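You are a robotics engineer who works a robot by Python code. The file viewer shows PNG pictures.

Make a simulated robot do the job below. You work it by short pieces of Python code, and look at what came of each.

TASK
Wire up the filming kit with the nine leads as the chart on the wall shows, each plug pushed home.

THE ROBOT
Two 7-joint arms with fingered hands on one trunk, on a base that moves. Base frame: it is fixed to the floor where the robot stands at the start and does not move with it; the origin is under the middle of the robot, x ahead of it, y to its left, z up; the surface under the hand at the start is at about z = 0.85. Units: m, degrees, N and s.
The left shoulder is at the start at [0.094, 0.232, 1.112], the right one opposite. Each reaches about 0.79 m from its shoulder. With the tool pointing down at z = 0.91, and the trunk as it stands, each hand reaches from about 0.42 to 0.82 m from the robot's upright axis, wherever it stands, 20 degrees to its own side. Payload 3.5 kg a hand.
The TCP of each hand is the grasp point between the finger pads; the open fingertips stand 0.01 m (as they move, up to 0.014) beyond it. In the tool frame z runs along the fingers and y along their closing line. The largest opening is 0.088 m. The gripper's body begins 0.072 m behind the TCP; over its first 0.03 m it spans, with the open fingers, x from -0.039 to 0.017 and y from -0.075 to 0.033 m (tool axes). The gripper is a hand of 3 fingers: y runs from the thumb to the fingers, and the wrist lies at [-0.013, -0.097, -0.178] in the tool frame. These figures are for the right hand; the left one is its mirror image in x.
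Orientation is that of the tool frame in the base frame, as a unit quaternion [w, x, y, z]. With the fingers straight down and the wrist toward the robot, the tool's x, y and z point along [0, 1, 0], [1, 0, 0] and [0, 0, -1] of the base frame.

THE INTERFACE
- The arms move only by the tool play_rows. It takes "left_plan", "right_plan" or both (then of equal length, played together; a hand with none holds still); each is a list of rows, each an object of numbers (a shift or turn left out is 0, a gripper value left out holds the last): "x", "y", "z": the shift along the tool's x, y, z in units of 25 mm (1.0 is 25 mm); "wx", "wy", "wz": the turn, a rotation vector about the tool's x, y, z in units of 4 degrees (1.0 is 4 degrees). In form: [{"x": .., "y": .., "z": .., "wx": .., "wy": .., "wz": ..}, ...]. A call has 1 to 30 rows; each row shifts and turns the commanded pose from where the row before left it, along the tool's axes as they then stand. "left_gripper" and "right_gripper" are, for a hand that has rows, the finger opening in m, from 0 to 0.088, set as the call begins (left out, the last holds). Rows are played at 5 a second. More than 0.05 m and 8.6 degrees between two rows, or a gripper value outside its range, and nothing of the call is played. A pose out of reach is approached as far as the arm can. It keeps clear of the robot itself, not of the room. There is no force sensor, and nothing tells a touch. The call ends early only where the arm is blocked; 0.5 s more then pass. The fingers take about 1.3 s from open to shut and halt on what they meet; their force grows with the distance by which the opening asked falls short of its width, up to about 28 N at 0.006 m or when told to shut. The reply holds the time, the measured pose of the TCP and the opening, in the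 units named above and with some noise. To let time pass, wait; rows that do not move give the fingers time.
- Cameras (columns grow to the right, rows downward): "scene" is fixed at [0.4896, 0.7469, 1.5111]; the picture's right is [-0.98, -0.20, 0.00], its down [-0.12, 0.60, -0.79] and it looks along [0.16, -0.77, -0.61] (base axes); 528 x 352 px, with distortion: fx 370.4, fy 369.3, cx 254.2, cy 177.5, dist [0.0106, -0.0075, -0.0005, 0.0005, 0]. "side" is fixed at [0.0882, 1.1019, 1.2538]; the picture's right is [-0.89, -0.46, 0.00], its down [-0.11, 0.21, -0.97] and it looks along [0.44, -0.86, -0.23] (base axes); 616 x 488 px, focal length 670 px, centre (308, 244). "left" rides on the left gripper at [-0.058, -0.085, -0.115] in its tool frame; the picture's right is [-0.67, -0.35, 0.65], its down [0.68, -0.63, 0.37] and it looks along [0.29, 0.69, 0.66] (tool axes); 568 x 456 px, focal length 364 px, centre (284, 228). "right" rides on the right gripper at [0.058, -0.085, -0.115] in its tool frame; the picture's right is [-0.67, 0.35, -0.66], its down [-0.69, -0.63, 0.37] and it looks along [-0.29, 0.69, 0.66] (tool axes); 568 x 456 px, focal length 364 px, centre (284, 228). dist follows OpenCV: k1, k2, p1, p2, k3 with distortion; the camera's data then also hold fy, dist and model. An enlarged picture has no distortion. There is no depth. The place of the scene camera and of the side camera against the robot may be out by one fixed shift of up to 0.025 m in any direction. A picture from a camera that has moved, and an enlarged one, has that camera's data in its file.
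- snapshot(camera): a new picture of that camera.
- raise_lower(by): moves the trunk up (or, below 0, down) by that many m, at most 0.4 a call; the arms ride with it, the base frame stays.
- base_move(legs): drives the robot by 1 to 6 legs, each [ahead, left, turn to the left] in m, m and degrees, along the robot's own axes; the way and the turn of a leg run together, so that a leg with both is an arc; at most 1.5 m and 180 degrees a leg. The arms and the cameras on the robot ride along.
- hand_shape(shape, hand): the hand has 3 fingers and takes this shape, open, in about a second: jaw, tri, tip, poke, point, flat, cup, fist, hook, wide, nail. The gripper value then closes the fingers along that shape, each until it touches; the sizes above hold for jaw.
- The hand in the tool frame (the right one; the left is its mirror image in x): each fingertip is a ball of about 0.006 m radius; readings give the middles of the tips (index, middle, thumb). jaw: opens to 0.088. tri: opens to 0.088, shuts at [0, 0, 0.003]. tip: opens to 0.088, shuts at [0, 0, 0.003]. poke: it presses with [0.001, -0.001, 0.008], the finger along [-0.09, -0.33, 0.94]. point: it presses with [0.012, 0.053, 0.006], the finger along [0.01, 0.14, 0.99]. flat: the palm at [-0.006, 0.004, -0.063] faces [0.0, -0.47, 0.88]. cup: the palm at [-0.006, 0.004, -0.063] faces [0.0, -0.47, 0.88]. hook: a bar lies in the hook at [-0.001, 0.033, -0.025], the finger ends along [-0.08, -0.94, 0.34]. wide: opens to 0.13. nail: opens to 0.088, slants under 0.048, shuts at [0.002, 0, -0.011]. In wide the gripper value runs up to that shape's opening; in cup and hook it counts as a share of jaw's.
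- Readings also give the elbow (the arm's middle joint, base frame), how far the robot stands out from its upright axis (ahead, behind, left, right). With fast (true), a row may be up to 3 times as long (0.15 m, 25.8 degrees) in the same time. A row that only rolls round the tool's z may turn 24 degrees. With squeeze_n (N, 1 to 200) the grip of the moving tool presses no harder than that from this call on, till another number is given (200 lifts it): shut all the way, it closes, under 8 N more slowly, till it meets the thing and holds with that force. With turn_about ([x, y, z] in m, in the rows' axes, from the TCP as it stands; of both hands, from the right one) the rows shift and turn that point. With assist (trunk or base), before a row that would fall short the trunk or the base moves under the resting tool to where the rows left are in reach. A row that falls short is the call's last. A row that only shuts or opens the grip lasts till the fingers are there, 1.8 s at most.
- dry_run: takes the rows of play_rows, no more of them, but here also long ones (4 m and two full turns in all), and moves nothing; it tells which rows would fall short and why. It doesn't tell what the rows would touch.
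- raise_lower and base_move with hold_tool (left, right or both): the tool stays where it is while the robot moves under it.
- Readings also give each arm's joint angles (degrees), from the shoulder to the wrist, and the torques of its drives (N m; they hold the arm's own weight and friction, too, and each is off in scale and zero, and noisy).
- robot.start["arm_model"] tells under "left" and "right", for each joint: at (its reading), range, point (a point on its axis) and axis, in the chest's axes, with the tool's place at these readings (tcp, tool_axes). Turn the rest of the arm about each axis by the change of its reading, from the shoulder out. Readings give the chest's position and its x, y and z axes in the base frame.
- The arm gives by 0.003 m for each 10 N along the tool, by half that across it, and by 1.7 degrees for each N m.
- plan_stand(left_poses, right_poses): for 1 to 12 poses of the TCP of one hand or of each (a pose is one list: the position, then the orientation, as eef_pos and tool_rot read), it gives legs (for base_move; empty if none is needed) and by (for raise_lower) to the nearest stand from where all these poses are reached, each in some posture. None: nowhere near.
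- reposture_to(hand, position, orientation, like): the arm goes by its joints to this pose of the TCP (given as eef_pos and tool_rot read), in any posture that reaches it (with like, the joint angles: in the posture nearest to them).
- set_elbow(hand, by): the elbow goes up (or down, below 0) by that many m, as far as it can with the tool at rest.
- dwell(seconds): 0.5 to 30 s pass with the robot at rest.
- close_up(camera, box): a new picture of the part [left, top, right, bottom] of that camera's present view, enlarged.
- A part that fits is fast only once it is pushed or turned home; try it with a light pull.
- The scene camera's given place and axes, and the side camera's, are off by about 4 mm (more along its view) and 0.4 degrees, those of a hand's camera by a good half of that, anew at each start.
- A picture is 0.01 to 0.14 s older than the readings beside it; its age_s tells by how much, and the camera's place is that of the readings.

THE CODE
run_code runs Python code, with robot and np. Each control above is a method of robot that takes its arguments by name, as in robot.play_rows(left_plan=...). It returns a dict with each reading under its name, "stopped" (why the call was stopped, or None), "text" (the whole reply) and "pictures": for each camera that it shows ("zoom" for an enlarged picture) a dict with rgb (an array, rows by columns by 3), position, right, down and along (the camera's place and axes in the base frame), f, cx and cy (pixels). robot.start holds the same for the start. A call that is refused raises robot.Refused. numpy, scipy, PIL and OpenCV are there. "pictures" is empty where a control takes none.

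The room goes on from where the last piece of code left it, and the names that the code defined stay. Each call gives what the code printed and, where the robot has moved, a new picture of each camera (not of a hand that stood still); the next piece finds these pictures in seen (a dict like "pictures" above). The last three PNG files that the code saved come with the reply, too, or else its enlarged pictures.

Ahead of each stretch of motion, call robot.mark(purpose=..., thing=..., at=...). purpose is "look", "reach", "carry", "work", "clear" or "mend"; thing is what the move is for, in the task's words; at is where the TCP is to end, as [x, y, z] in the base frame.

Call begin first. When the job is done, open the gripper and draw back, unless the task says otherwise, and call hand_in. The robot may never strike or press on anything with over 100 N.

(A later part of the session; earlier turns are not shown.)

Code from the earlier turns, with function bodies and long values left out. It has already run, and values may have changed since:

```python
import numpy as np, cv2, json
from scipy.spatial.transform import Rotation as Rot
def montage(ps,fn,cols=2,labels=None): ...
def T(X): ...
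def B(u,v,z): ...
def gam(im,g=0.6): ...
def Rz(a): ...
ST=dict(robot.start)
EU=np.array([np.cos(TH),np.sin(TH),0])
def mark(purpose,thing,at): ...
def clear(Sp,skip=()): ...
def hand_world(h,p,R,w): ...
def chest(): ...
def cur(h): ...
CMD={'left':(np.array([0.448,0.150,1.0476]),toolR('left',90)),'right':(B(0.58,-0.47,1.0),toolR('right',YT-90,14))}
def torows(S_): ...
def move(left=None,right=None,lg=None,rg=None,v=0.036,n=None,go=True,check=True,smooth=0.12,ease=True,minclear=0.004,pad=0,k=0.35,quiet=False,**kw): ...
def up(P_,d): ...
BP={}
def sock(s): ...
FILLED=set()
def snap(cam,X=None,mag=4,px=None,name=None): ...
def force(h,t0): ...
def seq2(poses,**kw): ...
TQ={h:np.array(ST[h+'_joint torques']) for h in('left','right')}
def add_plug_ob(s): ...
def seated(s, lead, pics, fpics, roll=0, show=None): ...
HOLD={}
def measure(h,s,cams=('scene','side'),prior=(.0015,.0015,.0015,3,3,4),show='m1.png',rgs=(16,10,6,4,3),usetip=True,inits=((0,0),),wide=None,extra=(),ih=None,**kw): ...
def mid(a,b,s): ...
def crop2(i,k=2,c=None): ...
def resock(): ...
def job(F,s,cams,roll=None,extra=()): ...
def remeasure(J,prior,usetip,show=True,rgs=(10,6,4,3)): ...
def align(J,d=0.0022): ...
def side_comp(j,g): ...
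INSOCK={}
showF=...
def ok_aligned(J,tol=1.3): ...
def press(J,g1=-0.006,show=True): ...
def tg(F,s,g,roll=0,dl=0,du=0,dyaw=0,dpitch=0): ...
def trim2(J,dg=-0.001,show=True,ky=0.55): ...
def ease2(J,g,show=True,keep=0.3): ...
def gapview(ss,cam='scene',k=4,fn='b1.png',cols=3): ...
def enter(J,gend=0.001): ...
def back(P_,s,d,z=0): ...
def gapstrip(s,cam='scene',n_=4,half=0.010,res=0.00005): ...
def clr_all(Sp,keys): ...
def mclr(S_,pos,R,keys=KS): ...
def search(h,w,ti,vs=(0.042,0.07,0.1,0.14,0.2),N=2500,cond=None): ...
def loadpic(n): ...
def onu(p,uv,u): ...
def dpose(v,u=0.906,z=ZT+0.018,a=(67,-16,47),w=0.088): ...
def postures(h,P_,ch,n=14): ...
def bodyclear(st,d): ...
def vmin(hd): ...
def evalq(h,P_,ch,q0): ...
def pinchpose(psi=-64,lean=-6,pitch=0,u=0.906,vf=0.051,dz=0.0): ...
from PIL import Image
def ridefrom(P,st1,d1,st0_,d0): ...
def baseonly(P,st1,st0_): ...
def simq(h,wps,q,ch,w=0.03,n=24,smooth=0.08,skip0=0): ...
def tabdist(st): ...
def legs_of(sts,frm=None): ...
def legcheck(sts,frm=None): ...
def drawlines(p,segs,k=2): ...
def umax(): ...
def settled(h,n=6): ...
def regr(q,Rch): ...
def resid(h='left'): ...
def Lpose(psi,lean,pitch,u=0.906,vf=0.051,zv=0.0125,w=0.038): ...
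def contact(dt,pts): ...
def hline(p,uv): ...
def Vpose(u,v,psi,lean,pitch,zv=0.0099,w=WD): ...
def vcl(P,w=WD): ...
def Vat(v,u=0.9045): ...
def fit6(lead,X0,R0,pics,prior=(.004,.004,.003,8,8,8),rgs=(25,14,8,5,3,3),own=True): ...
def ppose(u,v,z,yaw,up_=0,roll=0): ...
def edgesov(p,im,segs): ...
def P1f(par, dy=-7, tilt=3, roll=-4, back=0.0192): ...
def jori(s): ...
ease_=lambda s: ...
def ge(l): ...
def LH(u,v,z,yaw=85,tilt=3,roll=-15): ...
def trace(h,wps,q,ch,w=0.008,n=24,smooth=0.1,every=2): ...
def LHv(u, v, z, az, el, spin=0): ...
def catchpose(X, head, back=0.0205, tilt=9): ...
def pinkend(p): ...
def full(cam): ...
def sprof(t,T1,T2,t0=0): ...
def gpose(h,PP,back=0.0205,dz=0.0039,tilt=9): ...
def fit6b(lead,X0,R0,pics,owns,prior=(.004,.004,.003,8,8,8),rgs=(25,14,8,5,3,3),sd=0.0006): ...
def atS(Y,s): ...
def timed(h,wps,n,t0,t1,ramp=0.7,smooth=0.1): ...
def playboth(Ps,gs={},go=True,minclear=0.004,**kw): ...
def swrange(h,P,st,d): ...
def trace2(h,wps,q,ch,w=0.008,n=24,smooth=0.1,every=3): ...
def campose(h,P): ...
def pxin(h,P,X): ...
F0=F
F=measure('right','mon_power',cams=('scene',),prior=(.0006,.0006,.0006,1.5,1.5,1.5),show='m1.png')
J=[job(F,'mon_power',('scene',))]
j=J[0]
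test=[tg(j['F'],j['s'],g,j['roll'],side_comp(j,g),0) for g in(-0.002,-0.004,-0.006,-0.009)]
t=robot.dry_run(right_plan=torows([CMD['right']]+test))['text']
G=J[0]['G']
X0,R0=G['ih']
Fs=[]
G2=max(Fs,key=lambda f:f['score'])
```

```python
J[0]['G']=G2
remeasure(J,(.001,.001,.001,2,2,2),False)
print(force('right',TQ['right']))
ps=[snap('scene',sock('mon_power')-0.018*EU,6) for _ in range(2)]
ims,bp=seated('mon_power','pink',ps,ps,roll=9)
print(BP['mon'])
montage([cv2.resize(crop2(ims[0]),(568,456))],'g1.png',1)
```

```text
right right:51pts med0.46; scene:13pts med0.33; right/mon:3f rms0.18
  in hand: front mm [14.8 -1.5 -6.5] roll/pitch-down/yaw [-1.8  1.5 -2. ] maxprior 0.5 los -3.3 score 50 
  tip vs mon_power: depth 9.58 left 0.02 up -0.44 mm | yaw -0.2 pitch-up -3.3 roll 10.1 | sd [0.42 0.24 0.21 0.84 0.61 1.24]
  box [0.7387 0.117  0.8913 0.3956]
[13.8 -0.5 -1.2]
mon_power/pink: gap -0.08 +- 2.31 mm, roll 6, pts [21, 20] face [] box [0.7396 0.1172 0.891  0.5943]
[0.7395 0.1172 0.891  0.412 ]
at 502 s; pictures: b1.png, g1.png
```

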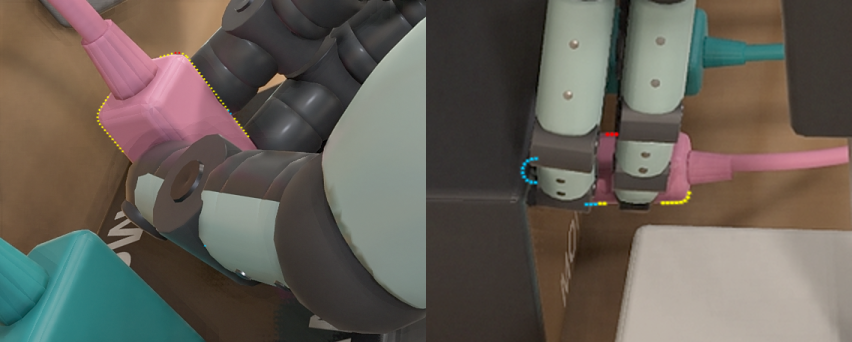

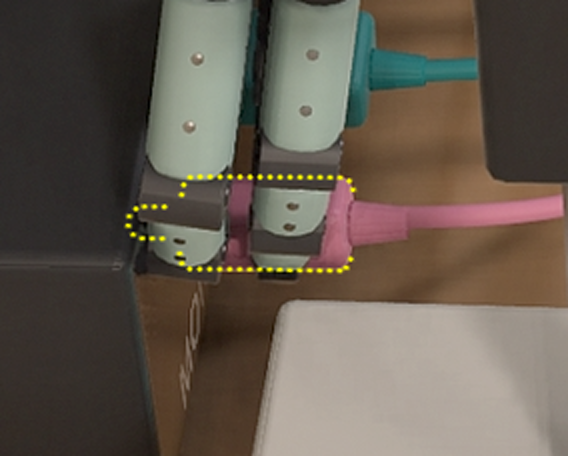

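```python
pb=snap('scene',sock('mon_power')-0.018*EU,6)
trim2(J,-0.0005)
pa=snap('scene',sock('mon_power')-0.018*EU,6)
print(ST['right_joint angles'])
montage([cv2.resize(crop2(gam(p['rgb'])),(568,456)) for p in(pb,pa)],'g1.png',2)
```

```text
right to [-0.0065 -0.0013 -0.0015  0.0901] shift [ 0.5 -0.2 -1.5]
right reading minus command mm [-0.9  0.3  0.9] deg 0.2 w 0.0086 force [10.8  0.4 -2.2]
right right:57pts med0.51; scene:9pts med0.26; right/mon:3f rms0.22
  in hand: front mm [15.4 -1.5 -5.9] roll/pitch-down/yaw [-1.9  1.6 -1. ] maxprior 0.5 los -3.0 score 52 
  tip vs mon_power: depth 9.63 left 0.23 up -0.39 mm | yaw 0.8 pitch-up -3.0 roll 10.1 | sd [0.44 0.25 0.21 0.94 0.68 1.16]
  box [0.7396 0.1166 0.8909 0.4202]
[115.4, 10.2, -39.0, 15.8, 123.7, -86.6, -44.2]
at 502 s; pictures: scene, side, b1.png, g1.png
```

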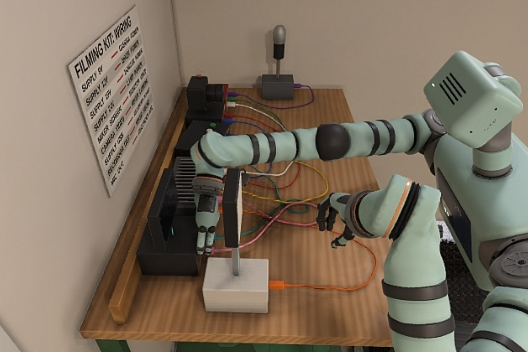

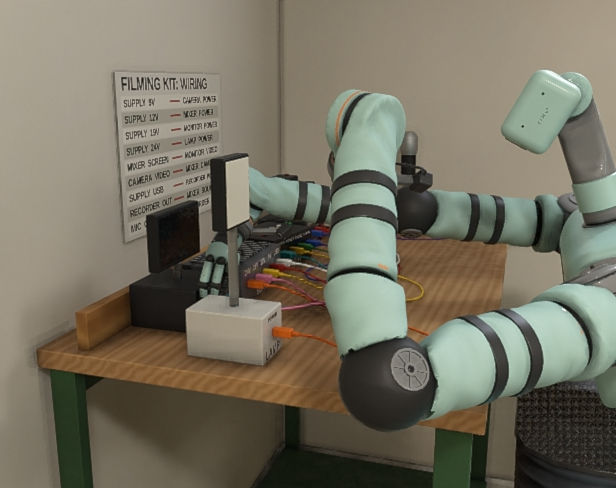

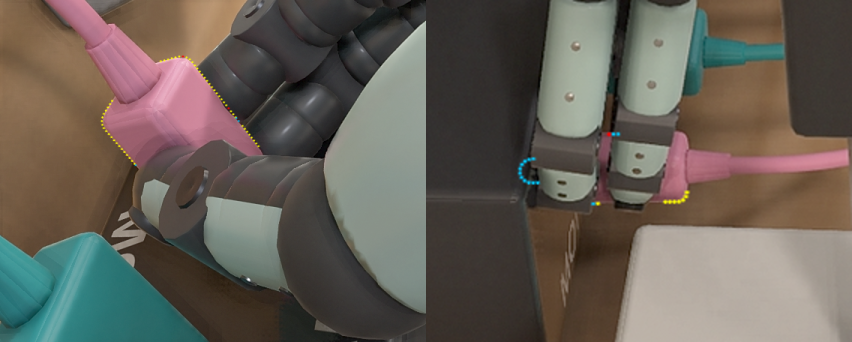

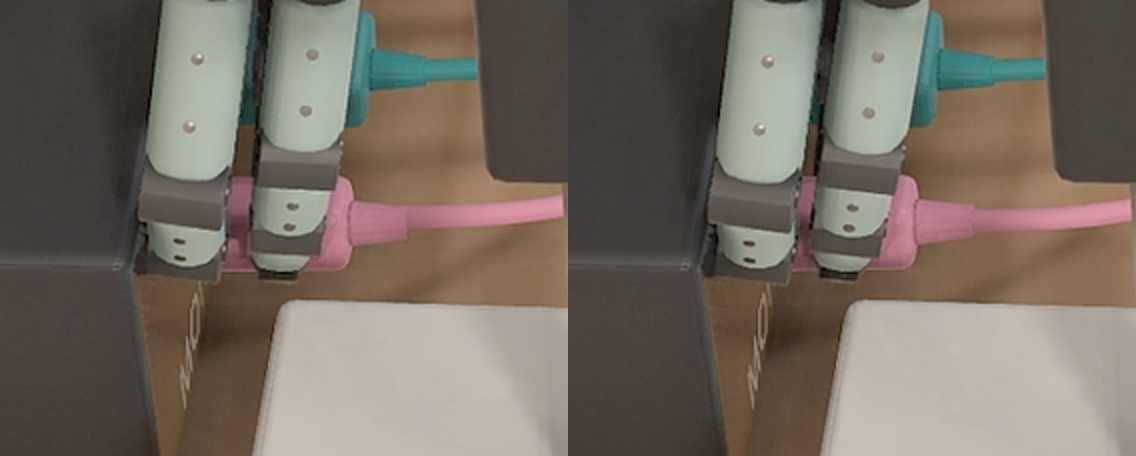

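```python
ref=F0['pics'][1];print(ref['cam'],ref['cx'],ref['cy'],pa['cx'],pa['cy'])
def shift(a,b,box):
    x0,y0,x1,y1=box;A=a['rgb'].astype(np.float32).mean(2);Bm=b['rgb'].astype(np.float32).mean(2)
    M=np.float32([[1,0,b['cx']-a['cx']],[0,1,b['cy']-a['cy']]])
    try: cc,M2=cv2.findTransformECC(A[y0:y1,x0:x1],Bm,np.float32([[1,0,x0+M[0,2]],[0,1,y0+M[1,2]]]),cv2.MOTION_TRANSLATION,(3,100,1e-5),None,3)
    except Exception as e: return None
    return round(cc,3),(M2[:,2]-[x0,y0]-M[:,2]).round(2)
print('monitor shift px (2.7 px/mm)',shift(ref,pa,(60,200,205,320)))
for p in(pb,pa):
    ims,bp=seated('mon_power','pink',[p,p],[ref],roll=10)
montage([ref,pa,cv2.resize(crop2(ims[0]),(528,424))],'g1.png',2)
```

```text
scene 540.0 -266.8 540.0 -266.8
monitor shift px (2.7 px/mm) (0.979, array([-0.16,  1.96]))
mon_power/pink: gap 0.40 +- 0.32 mm, roll 6, pts [22, 22] face [3] box [0.7398 0.1171 0.891  0.666 ]
mon_power/pink: gap -0.09 +- 0.32 mm, roll 6, pts [18, 18] face [3] box [0.7398 0.117  0.891  0.6963]
at 502 s; pictures: g1.png
```

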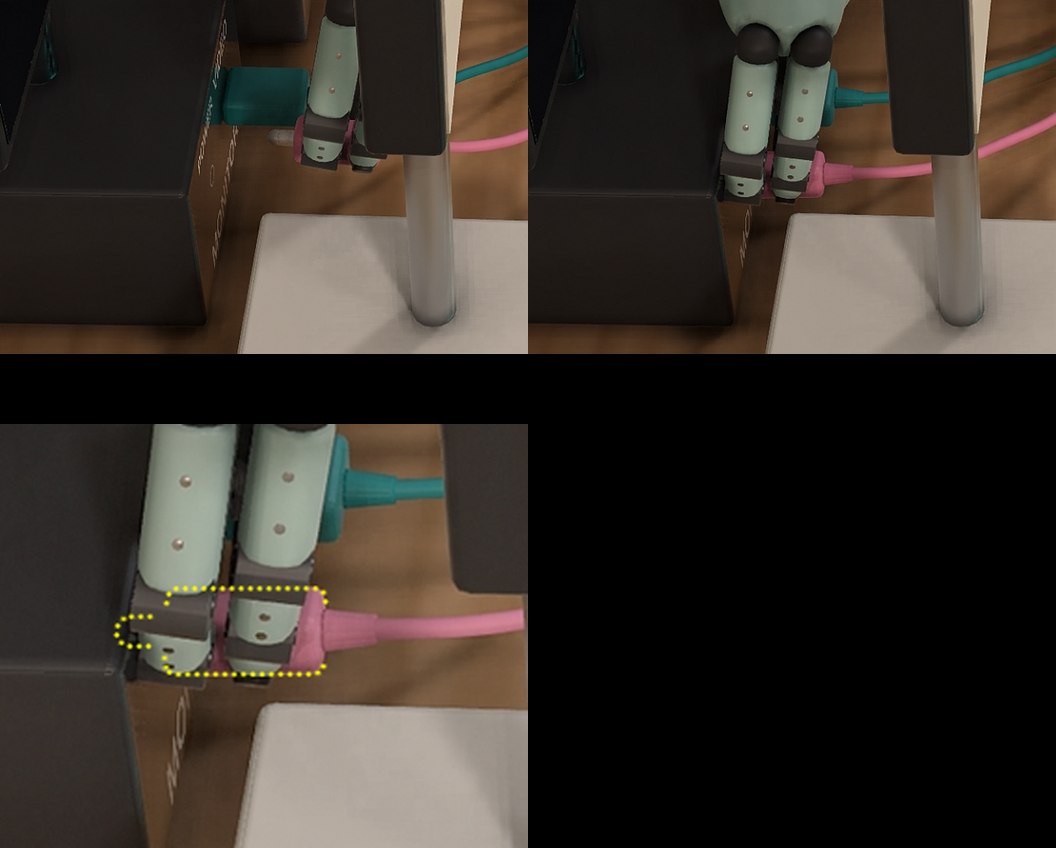

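```python
trim2(J,-0.0012)
pc=snap('scene',sock('mon_power')-0.018*EU,6)
print(ST['right_joint angles'])
ims,bp=seated('mon_power','pink',[pc,pc],[ref],roll=10)
print('monitor',shift(pa,pc,(60,200,205,320)),'tail',shift(pa,pc,(285,150,335,200)),'lamp',shift(pa,pc,(245,205,400,260)))
montage([cv2.resize(crop2(gam(p['rgb'])),(568,456)) for p in(pa,pc)],'g1.png',2)
```

```text
right to [-0.0077 -0.0014 -0.0029 -0.3437] shift [ 1.2  0.1 -1.4]
right reading minus command mm [-1.3  1.7  1. ] deg 0.31 w 0.0083 force [10.6 -0.6 -4.3]
right right:60pts med0.44; scene:11pts med0.21; right/mon:3f rms0.20
  in hand: front mm [14.9 -1.2 -5. ] roll/pitch-down/yaw [-2.  -0.8  0. ] maxprior 0.4 los -3.0 score 58 
  tip vs mon_power: depth 9.85 left 0.22 up -0.01 mm | yaw 1.0 pitch-up -0.4 roll 10.2 | sd [0.42 0.24 0.2  0.86 0.63 1.17]
  box [0.7399 0.1173 0.891  0.4247]
[115.8, 9.7, -38.8, 14.1, 123.7, -86.3, -45.0]
mon_power/pink: gap -0.17 +- 0.32 mm, roll 6, pts [19, 19] face [3] box [0.7398 0.1172 0.891  0.4677]
monitor (0.99, array([0.29, 2.09])) tail (0.977, array([0.  , 3.51])) lamp (1.0, array([-0.02,  0.02]))
at 503 s; pictures: scene, side, b1.png, g1.png
```

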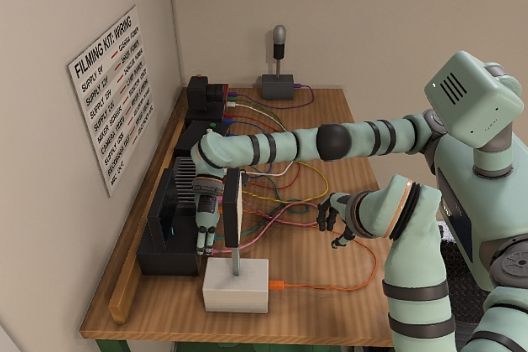

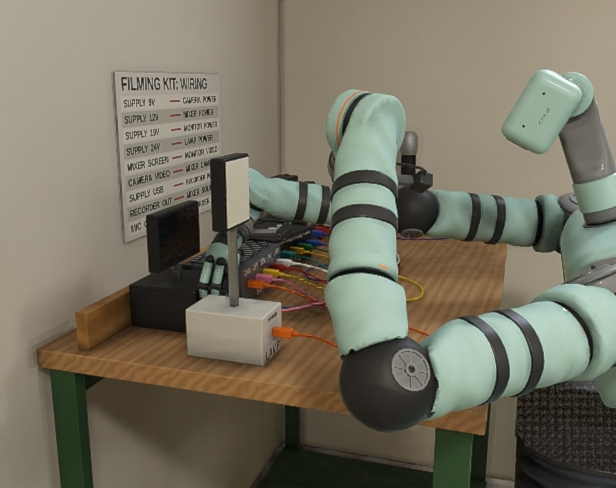

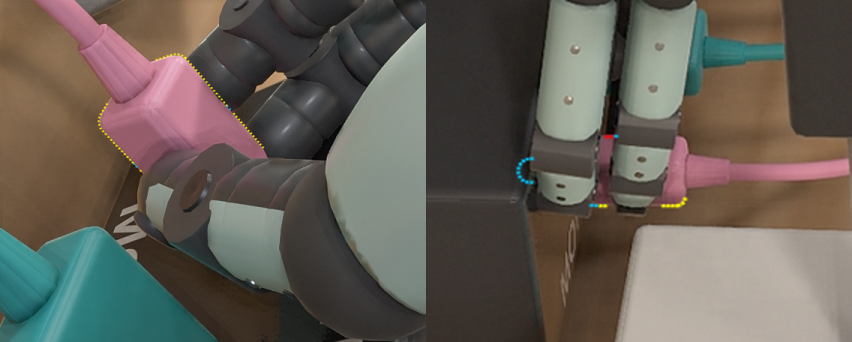

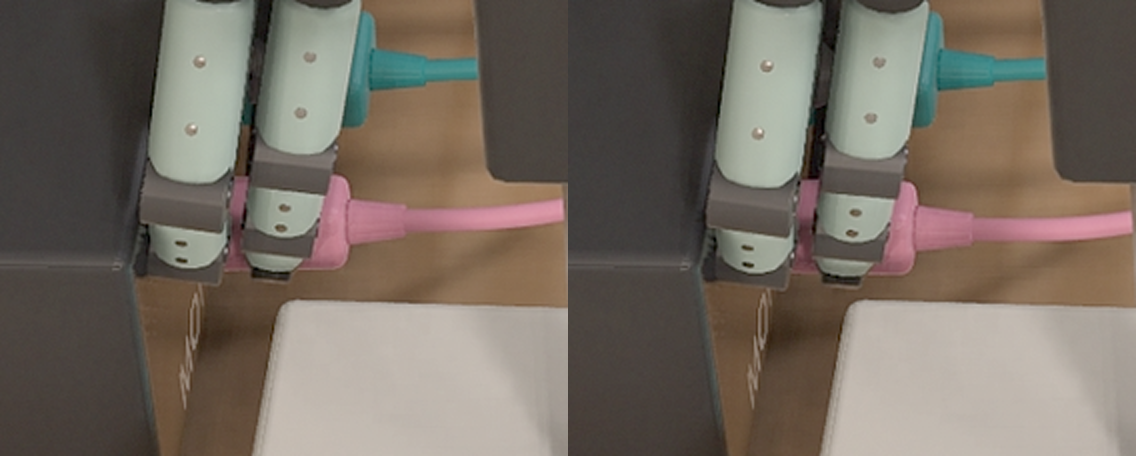

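```python
ease2(J,-0.0005,keep=0.4)
pd_=snap('scene',sock('mon_power')-0.018*EU,6)
ims,bp=seated('mon_power','pink',[pd_,pd_],[ref],roll=10)
montage([cv2.resize(crop2(gam(p['rgb'])),(568,456)) for p in(pc,pd_)],'g1.png',2)
for w in(0.018,0.02,0.022): print(w,clear(hand_world('right',*cur('right'),w),('table','mon')))
```

```text
right reading minus command mm [ 1.4 -0.1 -0.5] deg 0.11 w 0.0077 force [-2.7  1.4  0.4]
right right:46pts med0.29; scene:5pts med0.29; right/mon:2f rms0.13
  in hand: front mm [14.8 -1.  -4.6] roll/pitch-down/yaw [-2.7 -1.   3.3] maxprior 0.3 los -3.2 score 43 
  tip vs mon_power: depth 5.41 left 0.33 up -0.00 mm | yaw 4.2 pitch-up 0.4 roll 9.4 | sd [3.07 0.32 0.2  1.47 1.22 1.98]
  box [0.7389 0.1168 0.891  0.4074]
mon_power/pink: gap -0.43 +- 3.99 mm, roll 5, pts [8, 8] face [3] box [0.7399 0.1168 0.891  0.5971]
0.018 (0.0001, 'plug_mon_video', 26)
0.02 (-0.0005, 'plug_mon_video', 26)
0.022 (-0.0011, 'plug_mon_video', 26)
at 504 s; pictures: scene, right, side, b1.png, g1.png
```

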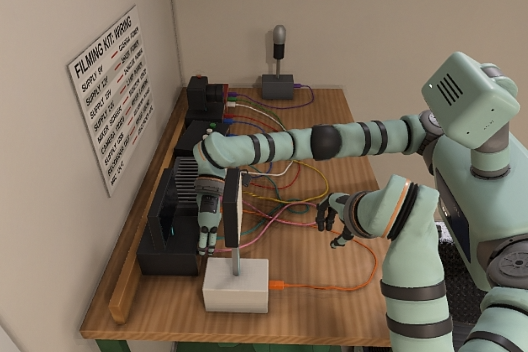

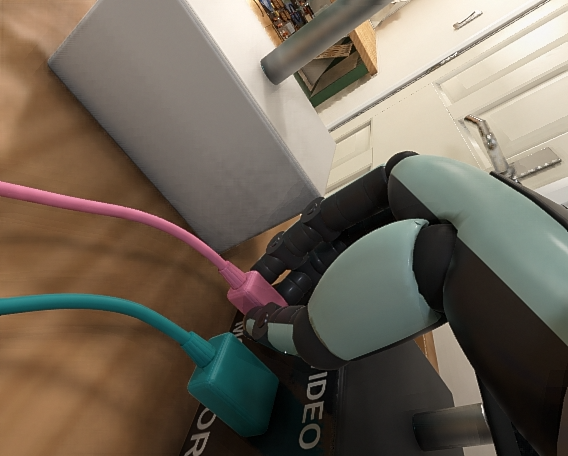

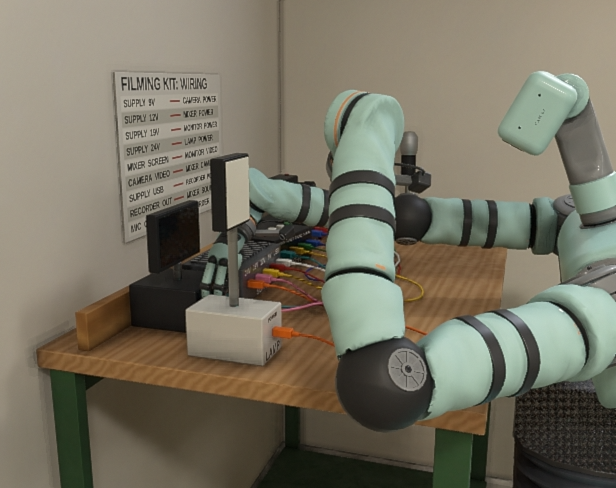

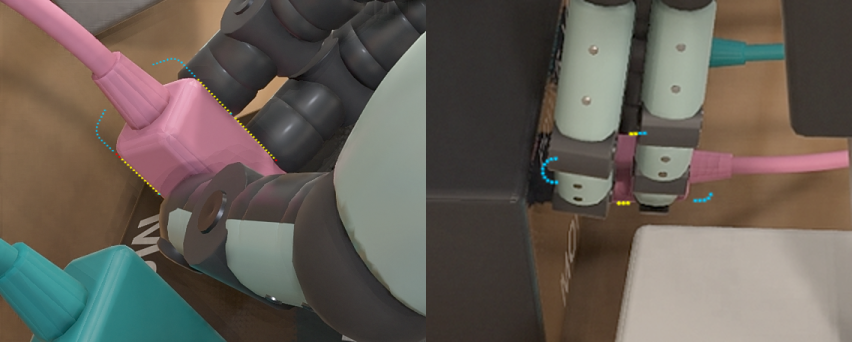

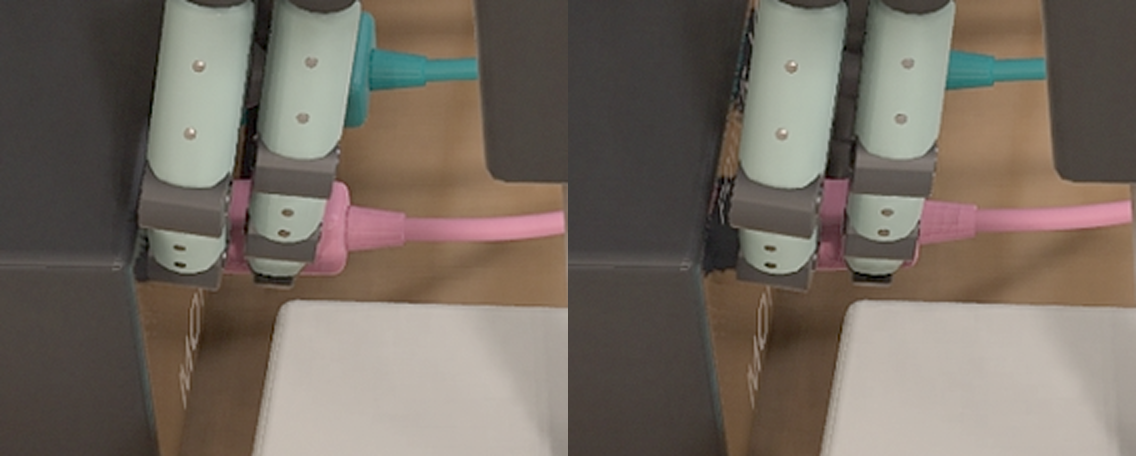

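```python
X0,R0=J[0]['G']['ih']
G2=measure('right','mon_power',cams=('scene',),prior=(.002,.001,.001,2,3,3),show=None,usetip=False,ih=(X0+0.004*R0[:,0],R0),rgs=(16,10,6,4,3));print(G2['bp']['mon']);J[0]['G']=G2;showF(G2)
print('tail',shift(pc,pd_,(308,165,335,190)),'monitor',shift(pc,pd_,(120,230,210,330)),shift(ref,pd_,(120,230,210,330)),'teal',shift(pc,pd_,(325,85,355,110)))
```

```text
right right:59pts med0.37; scene:5pts med0.33; right/mon:2f rms0.11
  in hand: front mm [18.5 -0.7 -4.5] roll/pitch-down/yaw [-3.   0.4  4.6] maxprior 0.3 los -2.2 score 56 
  tip vs mon_power: depth 9.05 left 0.87 up -0.14 mm | yaw 5.7 pitch-up -0.8 roll 9.1 | sd [0.72 0.27 0.25 1.43 1.2  1.09]
[0.7389 0.1169 0.8909 0.4135]
tail (0.931, array([ 1.76, -4.48])) monitor (0.994, array([-0.16, -0.2 ])) (0.977, array([-0.69, -0.24])) teal (0.762, array([ 0.19, -0.37]))
at 504 s; pictures: b1.png
```

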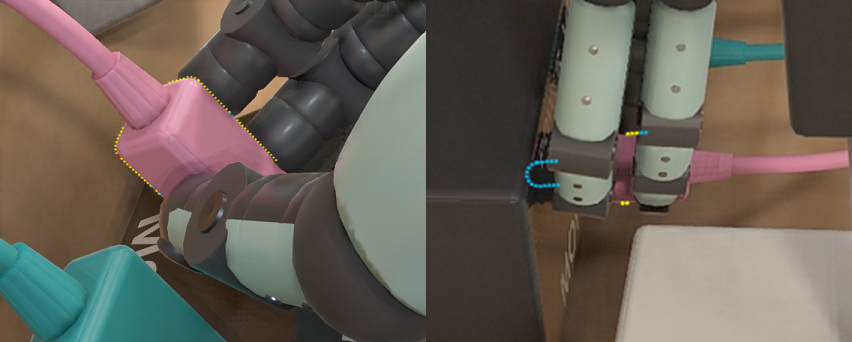

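```python
j=J[0];mark('work','pink plug into MONITOR POWER',tg(j['F'],j['s'],0,j['roll'])[0])
Pn=tg(j['F'],j['s'],-0.0045,j['roll'],-0.0002,-0.002,-1.0);print((T(Pn[0]-CMD['right'][0])*1000).round(1))
seq2({'right':[mid(CMD['right'],Pn,0.55),Pn]});j['g']=-0.0045
X0,R0=j['G']['ih']
j['G']=measure('right','mon_power',cams=('scene',),prior=(.002,.001,.001,2,3,3),show=None,usetip=False,ih=(X0-0.002*R0[:,0],R0),rgs=(16,10,6,4,3));showF(j['G']);print(j['G']['bp']['mon'])
pe=snap('scene',sock('mon_power')-0.018*EU,6)
print('tail',shift(pc,pe,(308,165,335,190)),'monitor',shift(pc,pe,(120,230,210,330)))
montage([cv2.resize(crop2(gam(p['rgb'])),(568,456)) for p in(pc,pe)],'g1.png',2)
```

```text
[ 4.   0.1 -0.9]
right reading minus command mm [-0.4 -1.4  0.5] deg 0.2 w 0.0073 force [ 6.6  1.7 -1.1]
right right:62pts med0.38; scene:8pts med0.31; right/mon:3f rms0.16
  in hand: front mm [17.1 -0.8 -4.9] roll/pitch-down/yaw [-3.2  0.5  4.7] maxprior 0.3 los -2.5 score 59 
  tip vs mon_power: depth 9.05 left 0.73 up -0.21 mm | yaw 5.2 pitch-up -1.0 roll 8.9 | sd [0.53 0.24 0.22 1.14 0.94 1.1 ]
[0.7398 0.1169 0.891  0.4043]
tail (0.958, array([ 1.38, -4.81])) monitor (0.994, array([-0.18, -0.21]))
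at 504 s; pictures: scene, side, b1.png, g1.png
```

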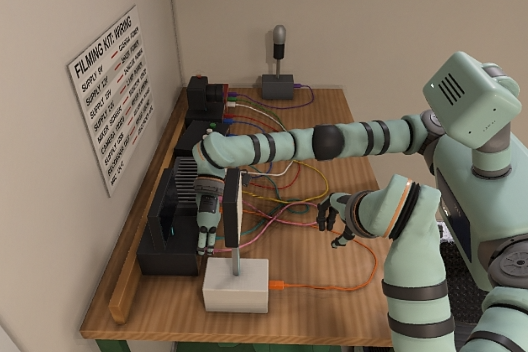

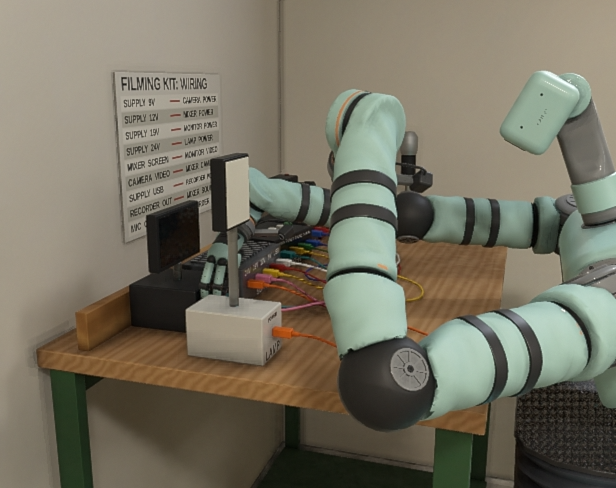

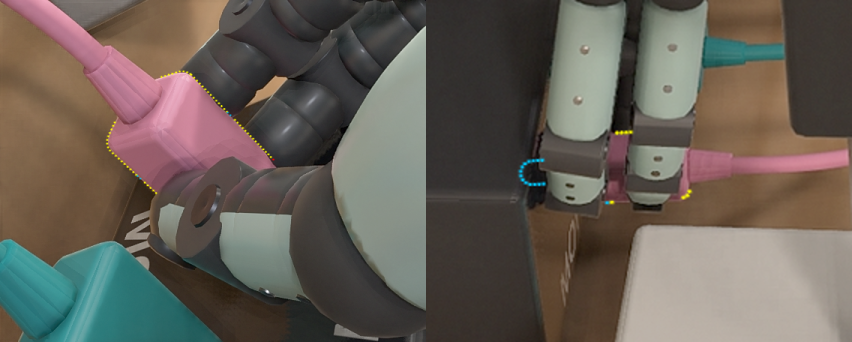

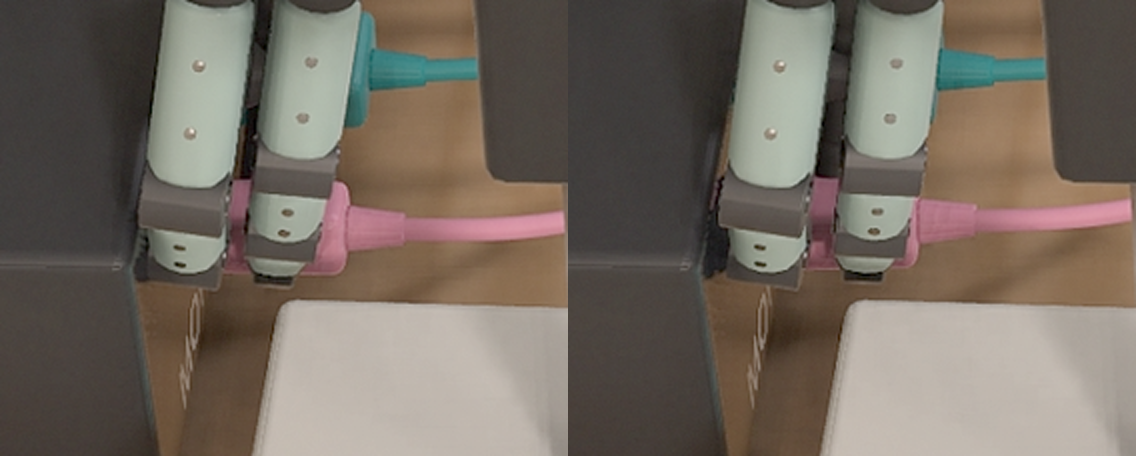

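```python
Pn=tg(j['F'],j['s'],-0.0052,j['roll'],0.0008,-0.0024,-3.5);print((T(Pn[0]-CMD['right'][0])*1000).round(1))
seq2({'right':[mid(CMD['right'],Pn,0.55),Pn]});j['g']=-0.0052
X0,R0=j['G']['ih']
j['G']=measure('right','mon_power',cams=('scene',),prior=(.002,.001,.001,2,3,3),show=None,usetip=False,ih=(X0,R0),rgs=(16,10,6,4,3));showF(j['G']);print(j['G']['bp']['mon'])
pe=snap('scene',sock('mon_power')-0.018*EU,6)
print('tail',shift(pc,pe,(308,165,335,190)),'monitor',shift(pc,pe,(120,230,210,330)))
montage([cv2.resize(crop2(gam(p['rgb'])),(568,456)) for p in(pc,pe)],'g1.png',2)
for w in(0.018,0.02,0.022): print(w,clear(hand_world('right',*cur('right'),w),('table','mon')))
```

```text
[ 0.7  1.9 -0.4]
right reading minus command mm [-0.8 -0.7  0.4] deg 0.31 w 0.0074 force [ 6.5  4.  -1.8]
right right:63pts med0.40; scene:8pts med0.40; right/mon:2f rms0.12
  in hand: front mm [17.  -1.5 -4.5] roll/pitch-down/yaw [-2.7 -0.8  2.9] maxprior 0.4 los -2.9 score 60 
  tip vs mon_power: depth 9.58 left 0.19 up 0.07 mm | yaw 0.7 pitch-up 0.0 roll 9.4 | sd [0.57 0.25 0.22 1.02 0.82 1.15]
[0.7398 0.1167 0.891  0.4357]
tail (0.989, array([-0.15,  2.03])) monitor (0.998, array([-0.03,  0.02]))
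0.018 (0.0012, 'plug_mon_video', 26)
0.02 (0.0006, 'plug_mon_video', 26)
0.022 (-0.0001, 'plug_mon_video', 26)
at 505 s; pictures: scene, side, b1.png, g1.png
```

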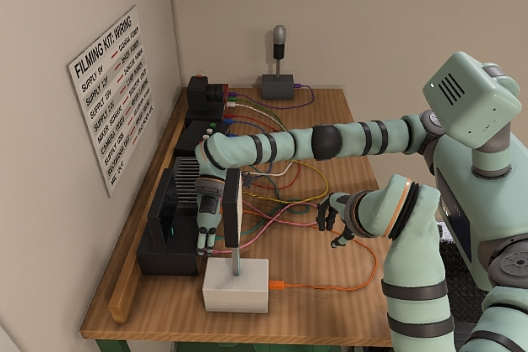

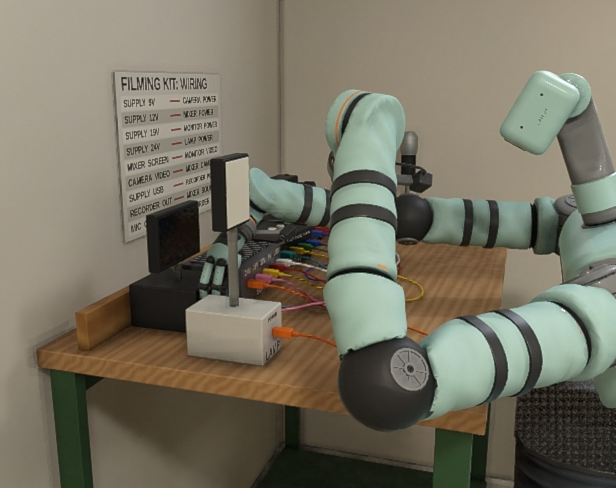

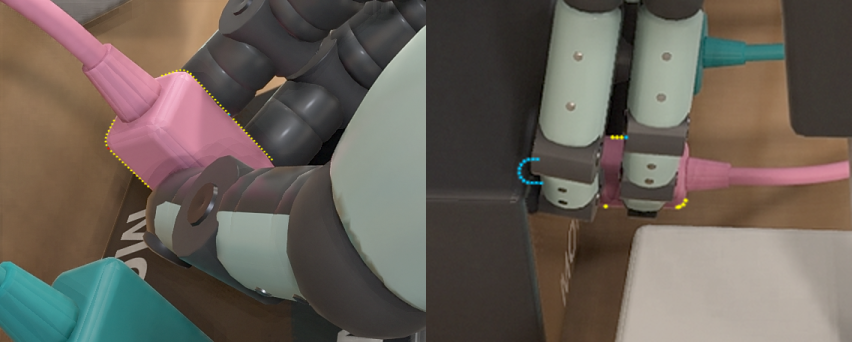

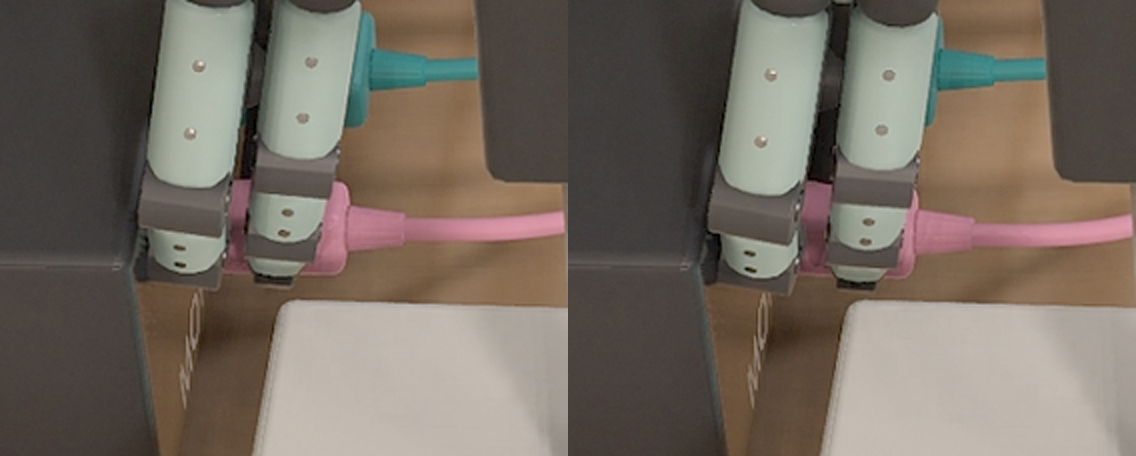

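```python
mark('clear','pink plug in MONITOR POWER',up(CMD['right'],0.045)[0])
R0_=CMD['right'];R1=back(R0_,'mon_power',0.003)
seq2({'right':[mid(R0_,R1,0.5),R1,R1]},right_gripper=0.02)
HOLD['right']=None;INSOCK.pop('right',None);FILLED.add('mon_power');resock();add_plug_ob('mon_power')
print(ST['right_fingertips'])
Ru=back(up(R1,0.028),'mon_power',0.004);Rv=(B(0.66,0.115,0.965),R1[1])
q=trace2('right',[R1,Ru,Rv],ST['right_joint angles'],chest(),w=0.021,every=3)
```

```text
right reading minus command mm [-2.1  0.1 -1.2] deg 0.28 w 0.0191 force [-1.7 -0.9 -0.6]
[[0.0054, 0.015, 0.0035], [-0.0088, 0.0153, 0.0035], [0.0001, -0.0172, 0.0027]]
0 [0.721 0.138 0.896] [110.  16. -44.  33. 121. -80. -34.] (0.0006, 'plug_mon_video') arm (0.0775, 'screen') (0.0794, 'table') elbow [ 0.46 -0.14  0.99] 116
3 [0.719 0.137 0.904] [110.  17. -45.  35. 121. -81. -33.] (0.0031, 'plug_mon_power') arm (0.0804, 'screen') (0.0804, 'table') elbow [ 0.46 -0.14  1.  ] 116
6 [0.714 0.134 0.916] [110.  18. -45.  38. 122. -81. -30.] (0.0092, 'plug_mon_video') arm (0.0865, 'screen') (0.082, 'table') elbow [ 0.46 -0.15  1.  ] 115
9 [0.707 0.131 0.927] [110.  21. -45.  43. 122. -82. -26.] (0.0172, 'plug_mon_video') arm (0.0953, 'screen') (0.0824, 'table') elbow [ 0.47 -0.16  1.  ] 114
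12 [0.697 0.127 0.935] [109.  23. -46.  48. 122. -82. -23.] (0.0251, 'plug_mon_video') arm (0.1065, 'screen') (0.082, 'table') elbow [ 0.47 -0.17  1.  ] 113
15 [0.687 0.124 0.943] [109.  25. -46.  54. 122. -82. -19.] (0.0351, 'plug_mon_video') arm (0.1183, 'screen') (0.082, 'table') elbow [ 0.47 -0.19  1.  ] 112
18 [0.677 0.12  0.952] [108.  28. -46.  58. 122. -82. -16.] (0.0378, 'panel') arm (0.1302, 'screen') (0.0826, 'table') elbow [ 0.47 -0.2   1.  ] 111
21 [0.666 0.117 0.96 ] [108.  29. -46.  62. 122. -82. -13.] (0.0362, 'panel') arm (0.1423, 'screen') (0.0836, 'table') elbow [ 0.47 -0.21  1.  ] 111
24 [0.66  0.115 0.965] [108.  31. -46.  65. 122. -82. -11.] (0.036, 'panel') arm (0.1497, 'screen') (0.0844, 'table') elbow [ 0.47 -0.21  1.01] 110
at 507 s; pictures: scene, right, side
```

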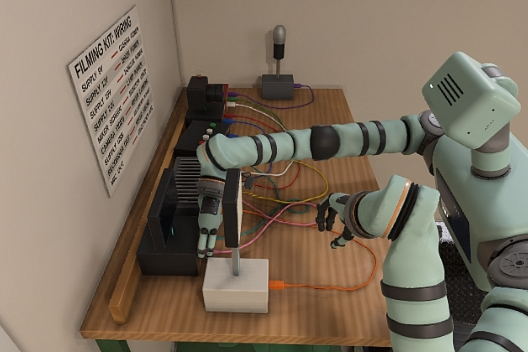

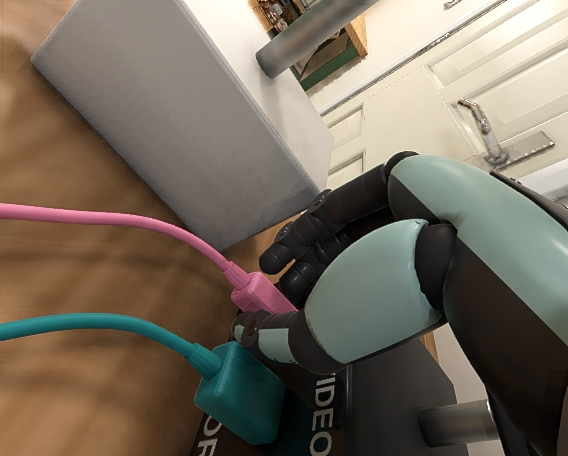

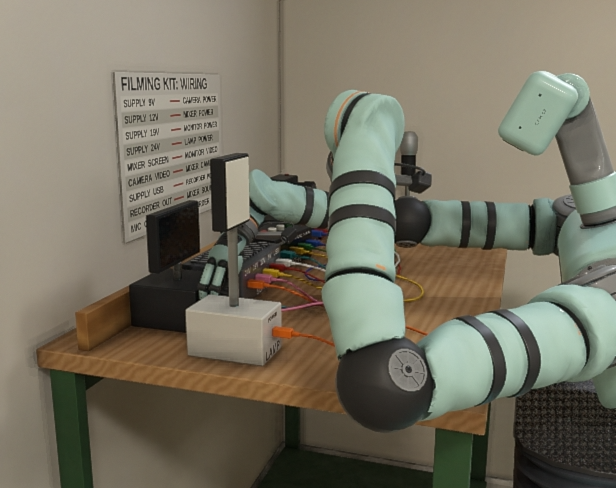

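```python
RE=(B(0.50,-0.20,1.035),Rz(-15)@R1[1]@Rot.from_euler('y',0,degrees=True).as_matrix())
Rv=(B(0.672,0.112,0.955),R1[1])
mark('clear','pink lead, all leads done',RE[0])
r=move(right=[Ru,Rv],n=6,minclear=0.0)
pr1=full('right');pr1z=snap('right',sock('mon_power')-0.015*EU,3)
LE2=(B(0.46,0.24,1.04),CMD['left'][1])
n=13
Ps={'right':timed('right',[(B(0.60,0.02,1.0),Rz(-4)@R1[1]),RE],n,0,2.6),'left':timed('left',[LE2],n,0,1.6)}
r=playboth(Ps,gs={'left':0.06,'right':0.06},go=False)
montage([pr1,pr1z],'g1.png',2)
```

```text
right: hand (0.0005, 'plug_mon_power', 24, 0) arm (0.0775, 'screen', 12, 0) joint margin (31, 4, 0) ikerr 0.0002 end [108.  29. -46.  61. 122. -82. -15.] sw 111
6 rows; ['every row is in reach']
right at [0.6701 0.1112 0.9544] err mm [-1.9 -0.8 -0.6] deg 0.21 w 0.0192 q [107.4, 29.8, -45.2, 62.7, 121.5, -82.6, -13.4] elbow [ 0.4632 -0.2126  1.0005]
right: hand (0.0415, 'panel', 9, 0) arm (0.0808, 'table', 2, 1) joint margin (9, 5, 12) ikerr 0.0000 end [ 76.  98. -18. 112. 155. -82.  -6.] sw 106 steps [1.749 0.039]
left: hand (0.125, 'panel', 2, 0) arm (0.0846, 'table', 1, 0) joint margin (14, 5, 6) ikerr 0.0002 end [  75.   74.    6.  121.  150. -114.   34.] sw -137 steps [0.    0.009]
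between arms (0.136, 0) hands apart [0.22, 0.22, 0.25, 0.31, 0.37, 0.42, 0.44]
['every row is in reach']
at 509 s; pictures: scene, right, side, g1.png
```

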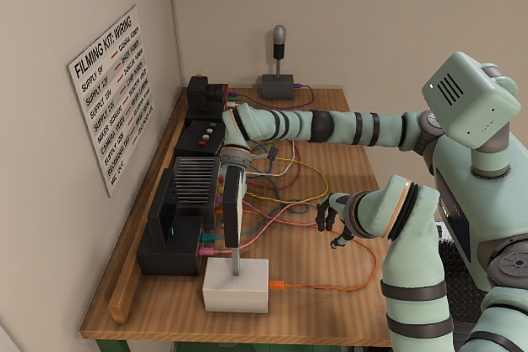

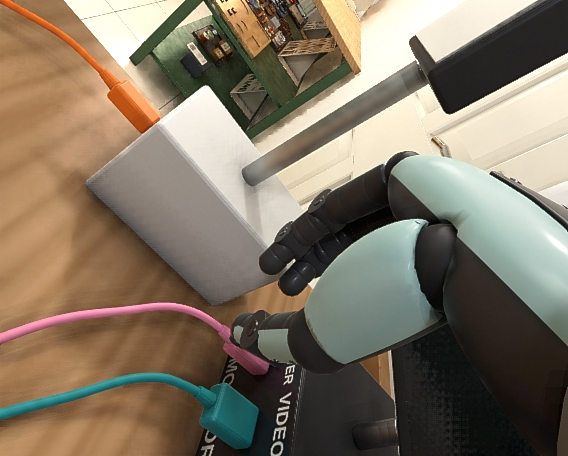

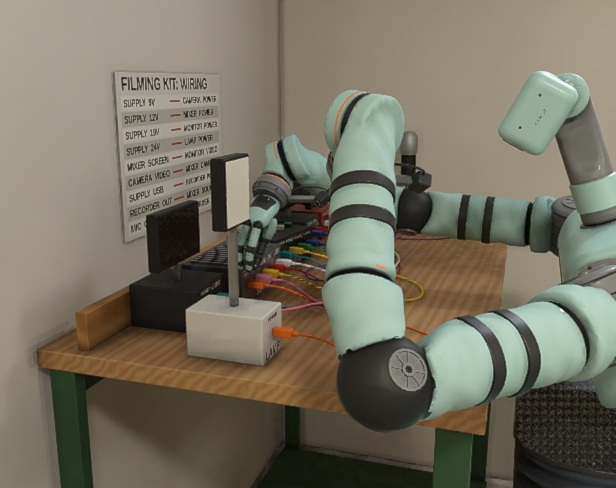

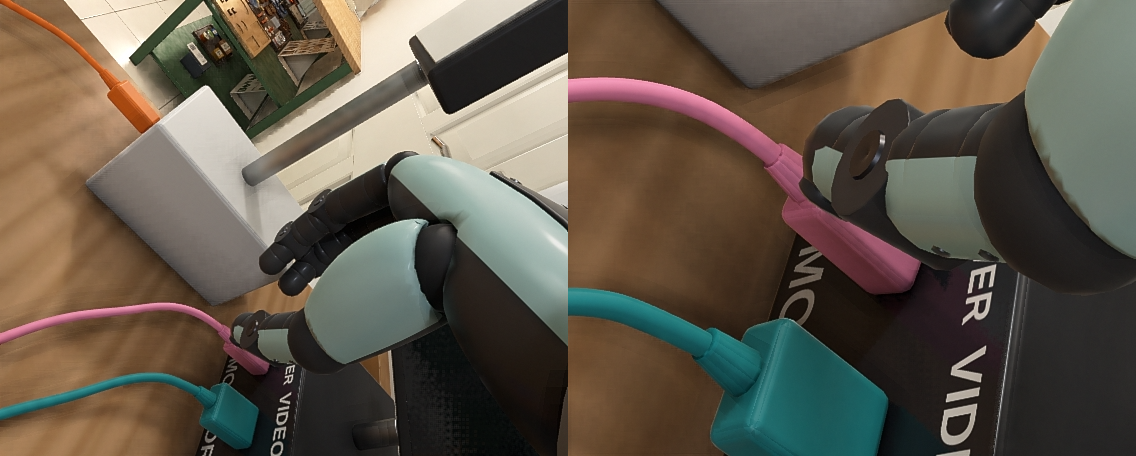

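```python
ss=['mon_power','mon_video','su_19','su_24']
montage([gapstrip(s,'scene') for s in ss],'g1.png',4)
gapview(['mon_power','su_19','su_24'],'scene',k=4)
p=snap('scene',sock('mon_power')-0.018*EU,6);seated('mon_power','pink',[p,p],[p],roll=9);
```

```text
mon_power/pink: gap -0.05 +- 0.31 mm, roll 5, pts [54, 54] face [2] box [0.7395 0.1187 0.8911 0.322 ]
at 509 s; pictures: g1.png, b1.png
```

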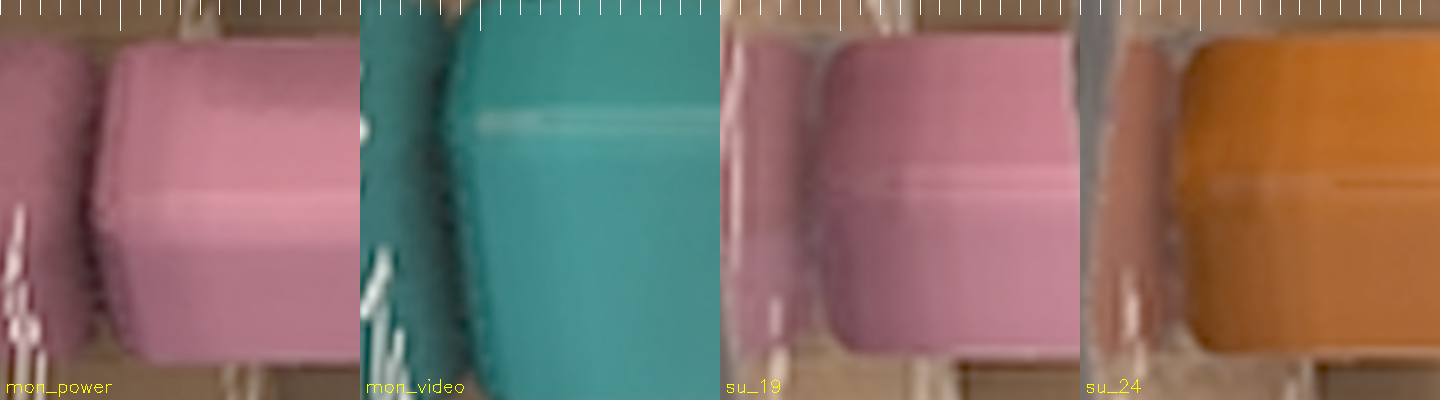

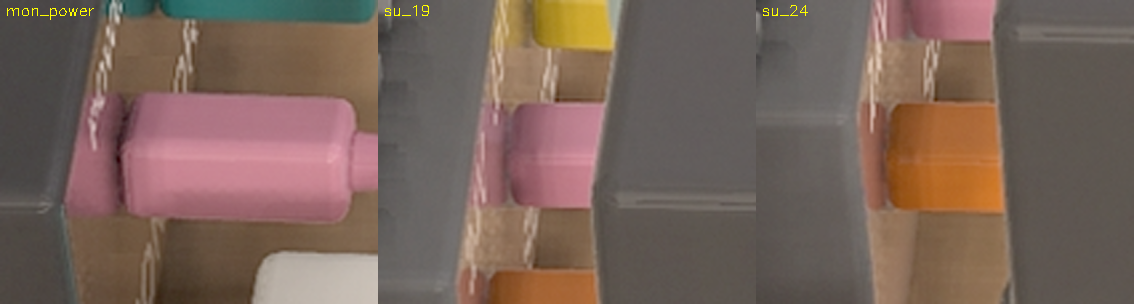

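```python
RE=(B(0.51,-0.19,1.035),Rz(-8)@R1[1])
mark('clear','filming kit, all leads done',RE[0])
Ps={'right':timed('right',[(B(0.60,0.02,1.0),Rz(-2)@R1[1]),RE],n,0,2.6),'left':timed('left',[LE2],n,0,1.6)}
r=playboth(Ps,gs={'left':0.06,'right':0.06},go=True)
```

```text
right: hand (0.0415, 'panel', 9, 0) arm (0.0808, 'table', 2, 1) joint margin (7, 5, 12) ikerr 0.0001 end [ 80.  91. -21. 108. 157. -89.  -7.] sw 111 steps [0.972 0.037]
left: hand (0.125, 'panel', 2, 0) arm (0.0846, 'table', 1, 0) joint margin (14, 5, 6) ikerr 0.0002 end [  75.   74.    6.  121.  150. -114.   34.] sw -137 steps [0.    0.009]
between arms (0.136, 0) hands apart [0.22, 0.22, 0.25, 0.31, 0.36, 0.42, 0.43]
['every row is in reach']
right reading minus command mm [ 0.4 -0.6 -1.3] deg 0.28 w 0.0617 force [ 1.7 -0.8 -3. ]
left reading minus command mm [ 2.3  0.9 -2.4] deg 0.16 w 0.0595 force [ 1.8  2.5 -3.5]
right [82.3, 92.0, -22.5, 107.7, 157.7, -88.9, -7.8] elbow [ 0.281 -0.472  1.038]
left [74.4, 73.9, 6.7, 121.0, 150.7, -114.8, 34.0] elbow [0.338 0.517 0.974]
at 513 s; pictures: scene, right, left, side
```

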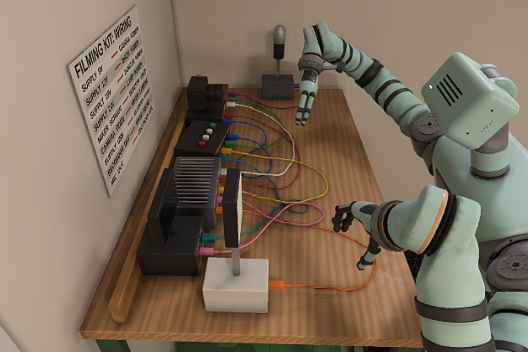

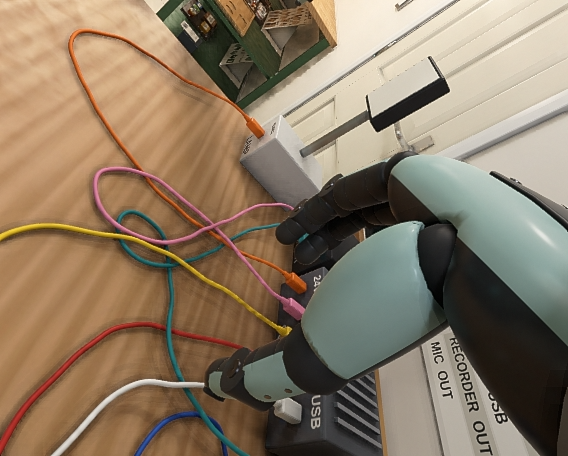

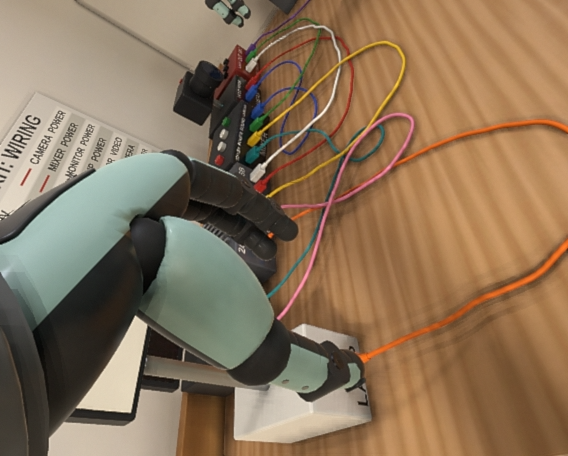

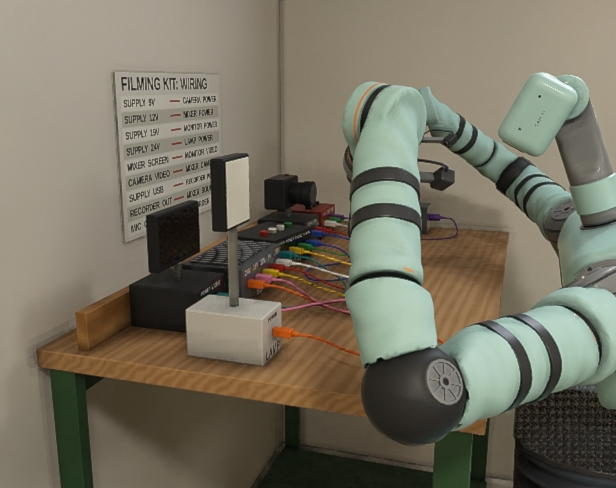

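```python
allS=sorted(FILLED,key=lambda s:T(sock(s))[1]);print(len(allS),allS)
gapview(allS[:9],'scene',k=4,fn='v1.png');gapview(allS[9:],'scene',k=4,fn='v2.png')
a=robot.close_up(camera='side',box=[105,60,235,250])['pictures']['zoom']['rgb']
b=snap('side',B(0.70,-0.15,0.89),4)['rgb']
montage([a,gam(b)],'v3.png',2)
```

```text
18 ['mic', 'rec_mic', 'rec_out', 'rec_power', 'cam_power', 'cam_video', 'mx_cam', 'mx_sound', 'mx_power', 'mx_screen', 'su_usb', 'su_9', 'su_12', 'su_19', 'su_24', 'mon_video', 'mon_power', 'lamp']
at 513 s; pictures: v1.png, v2.png, v3.png
```

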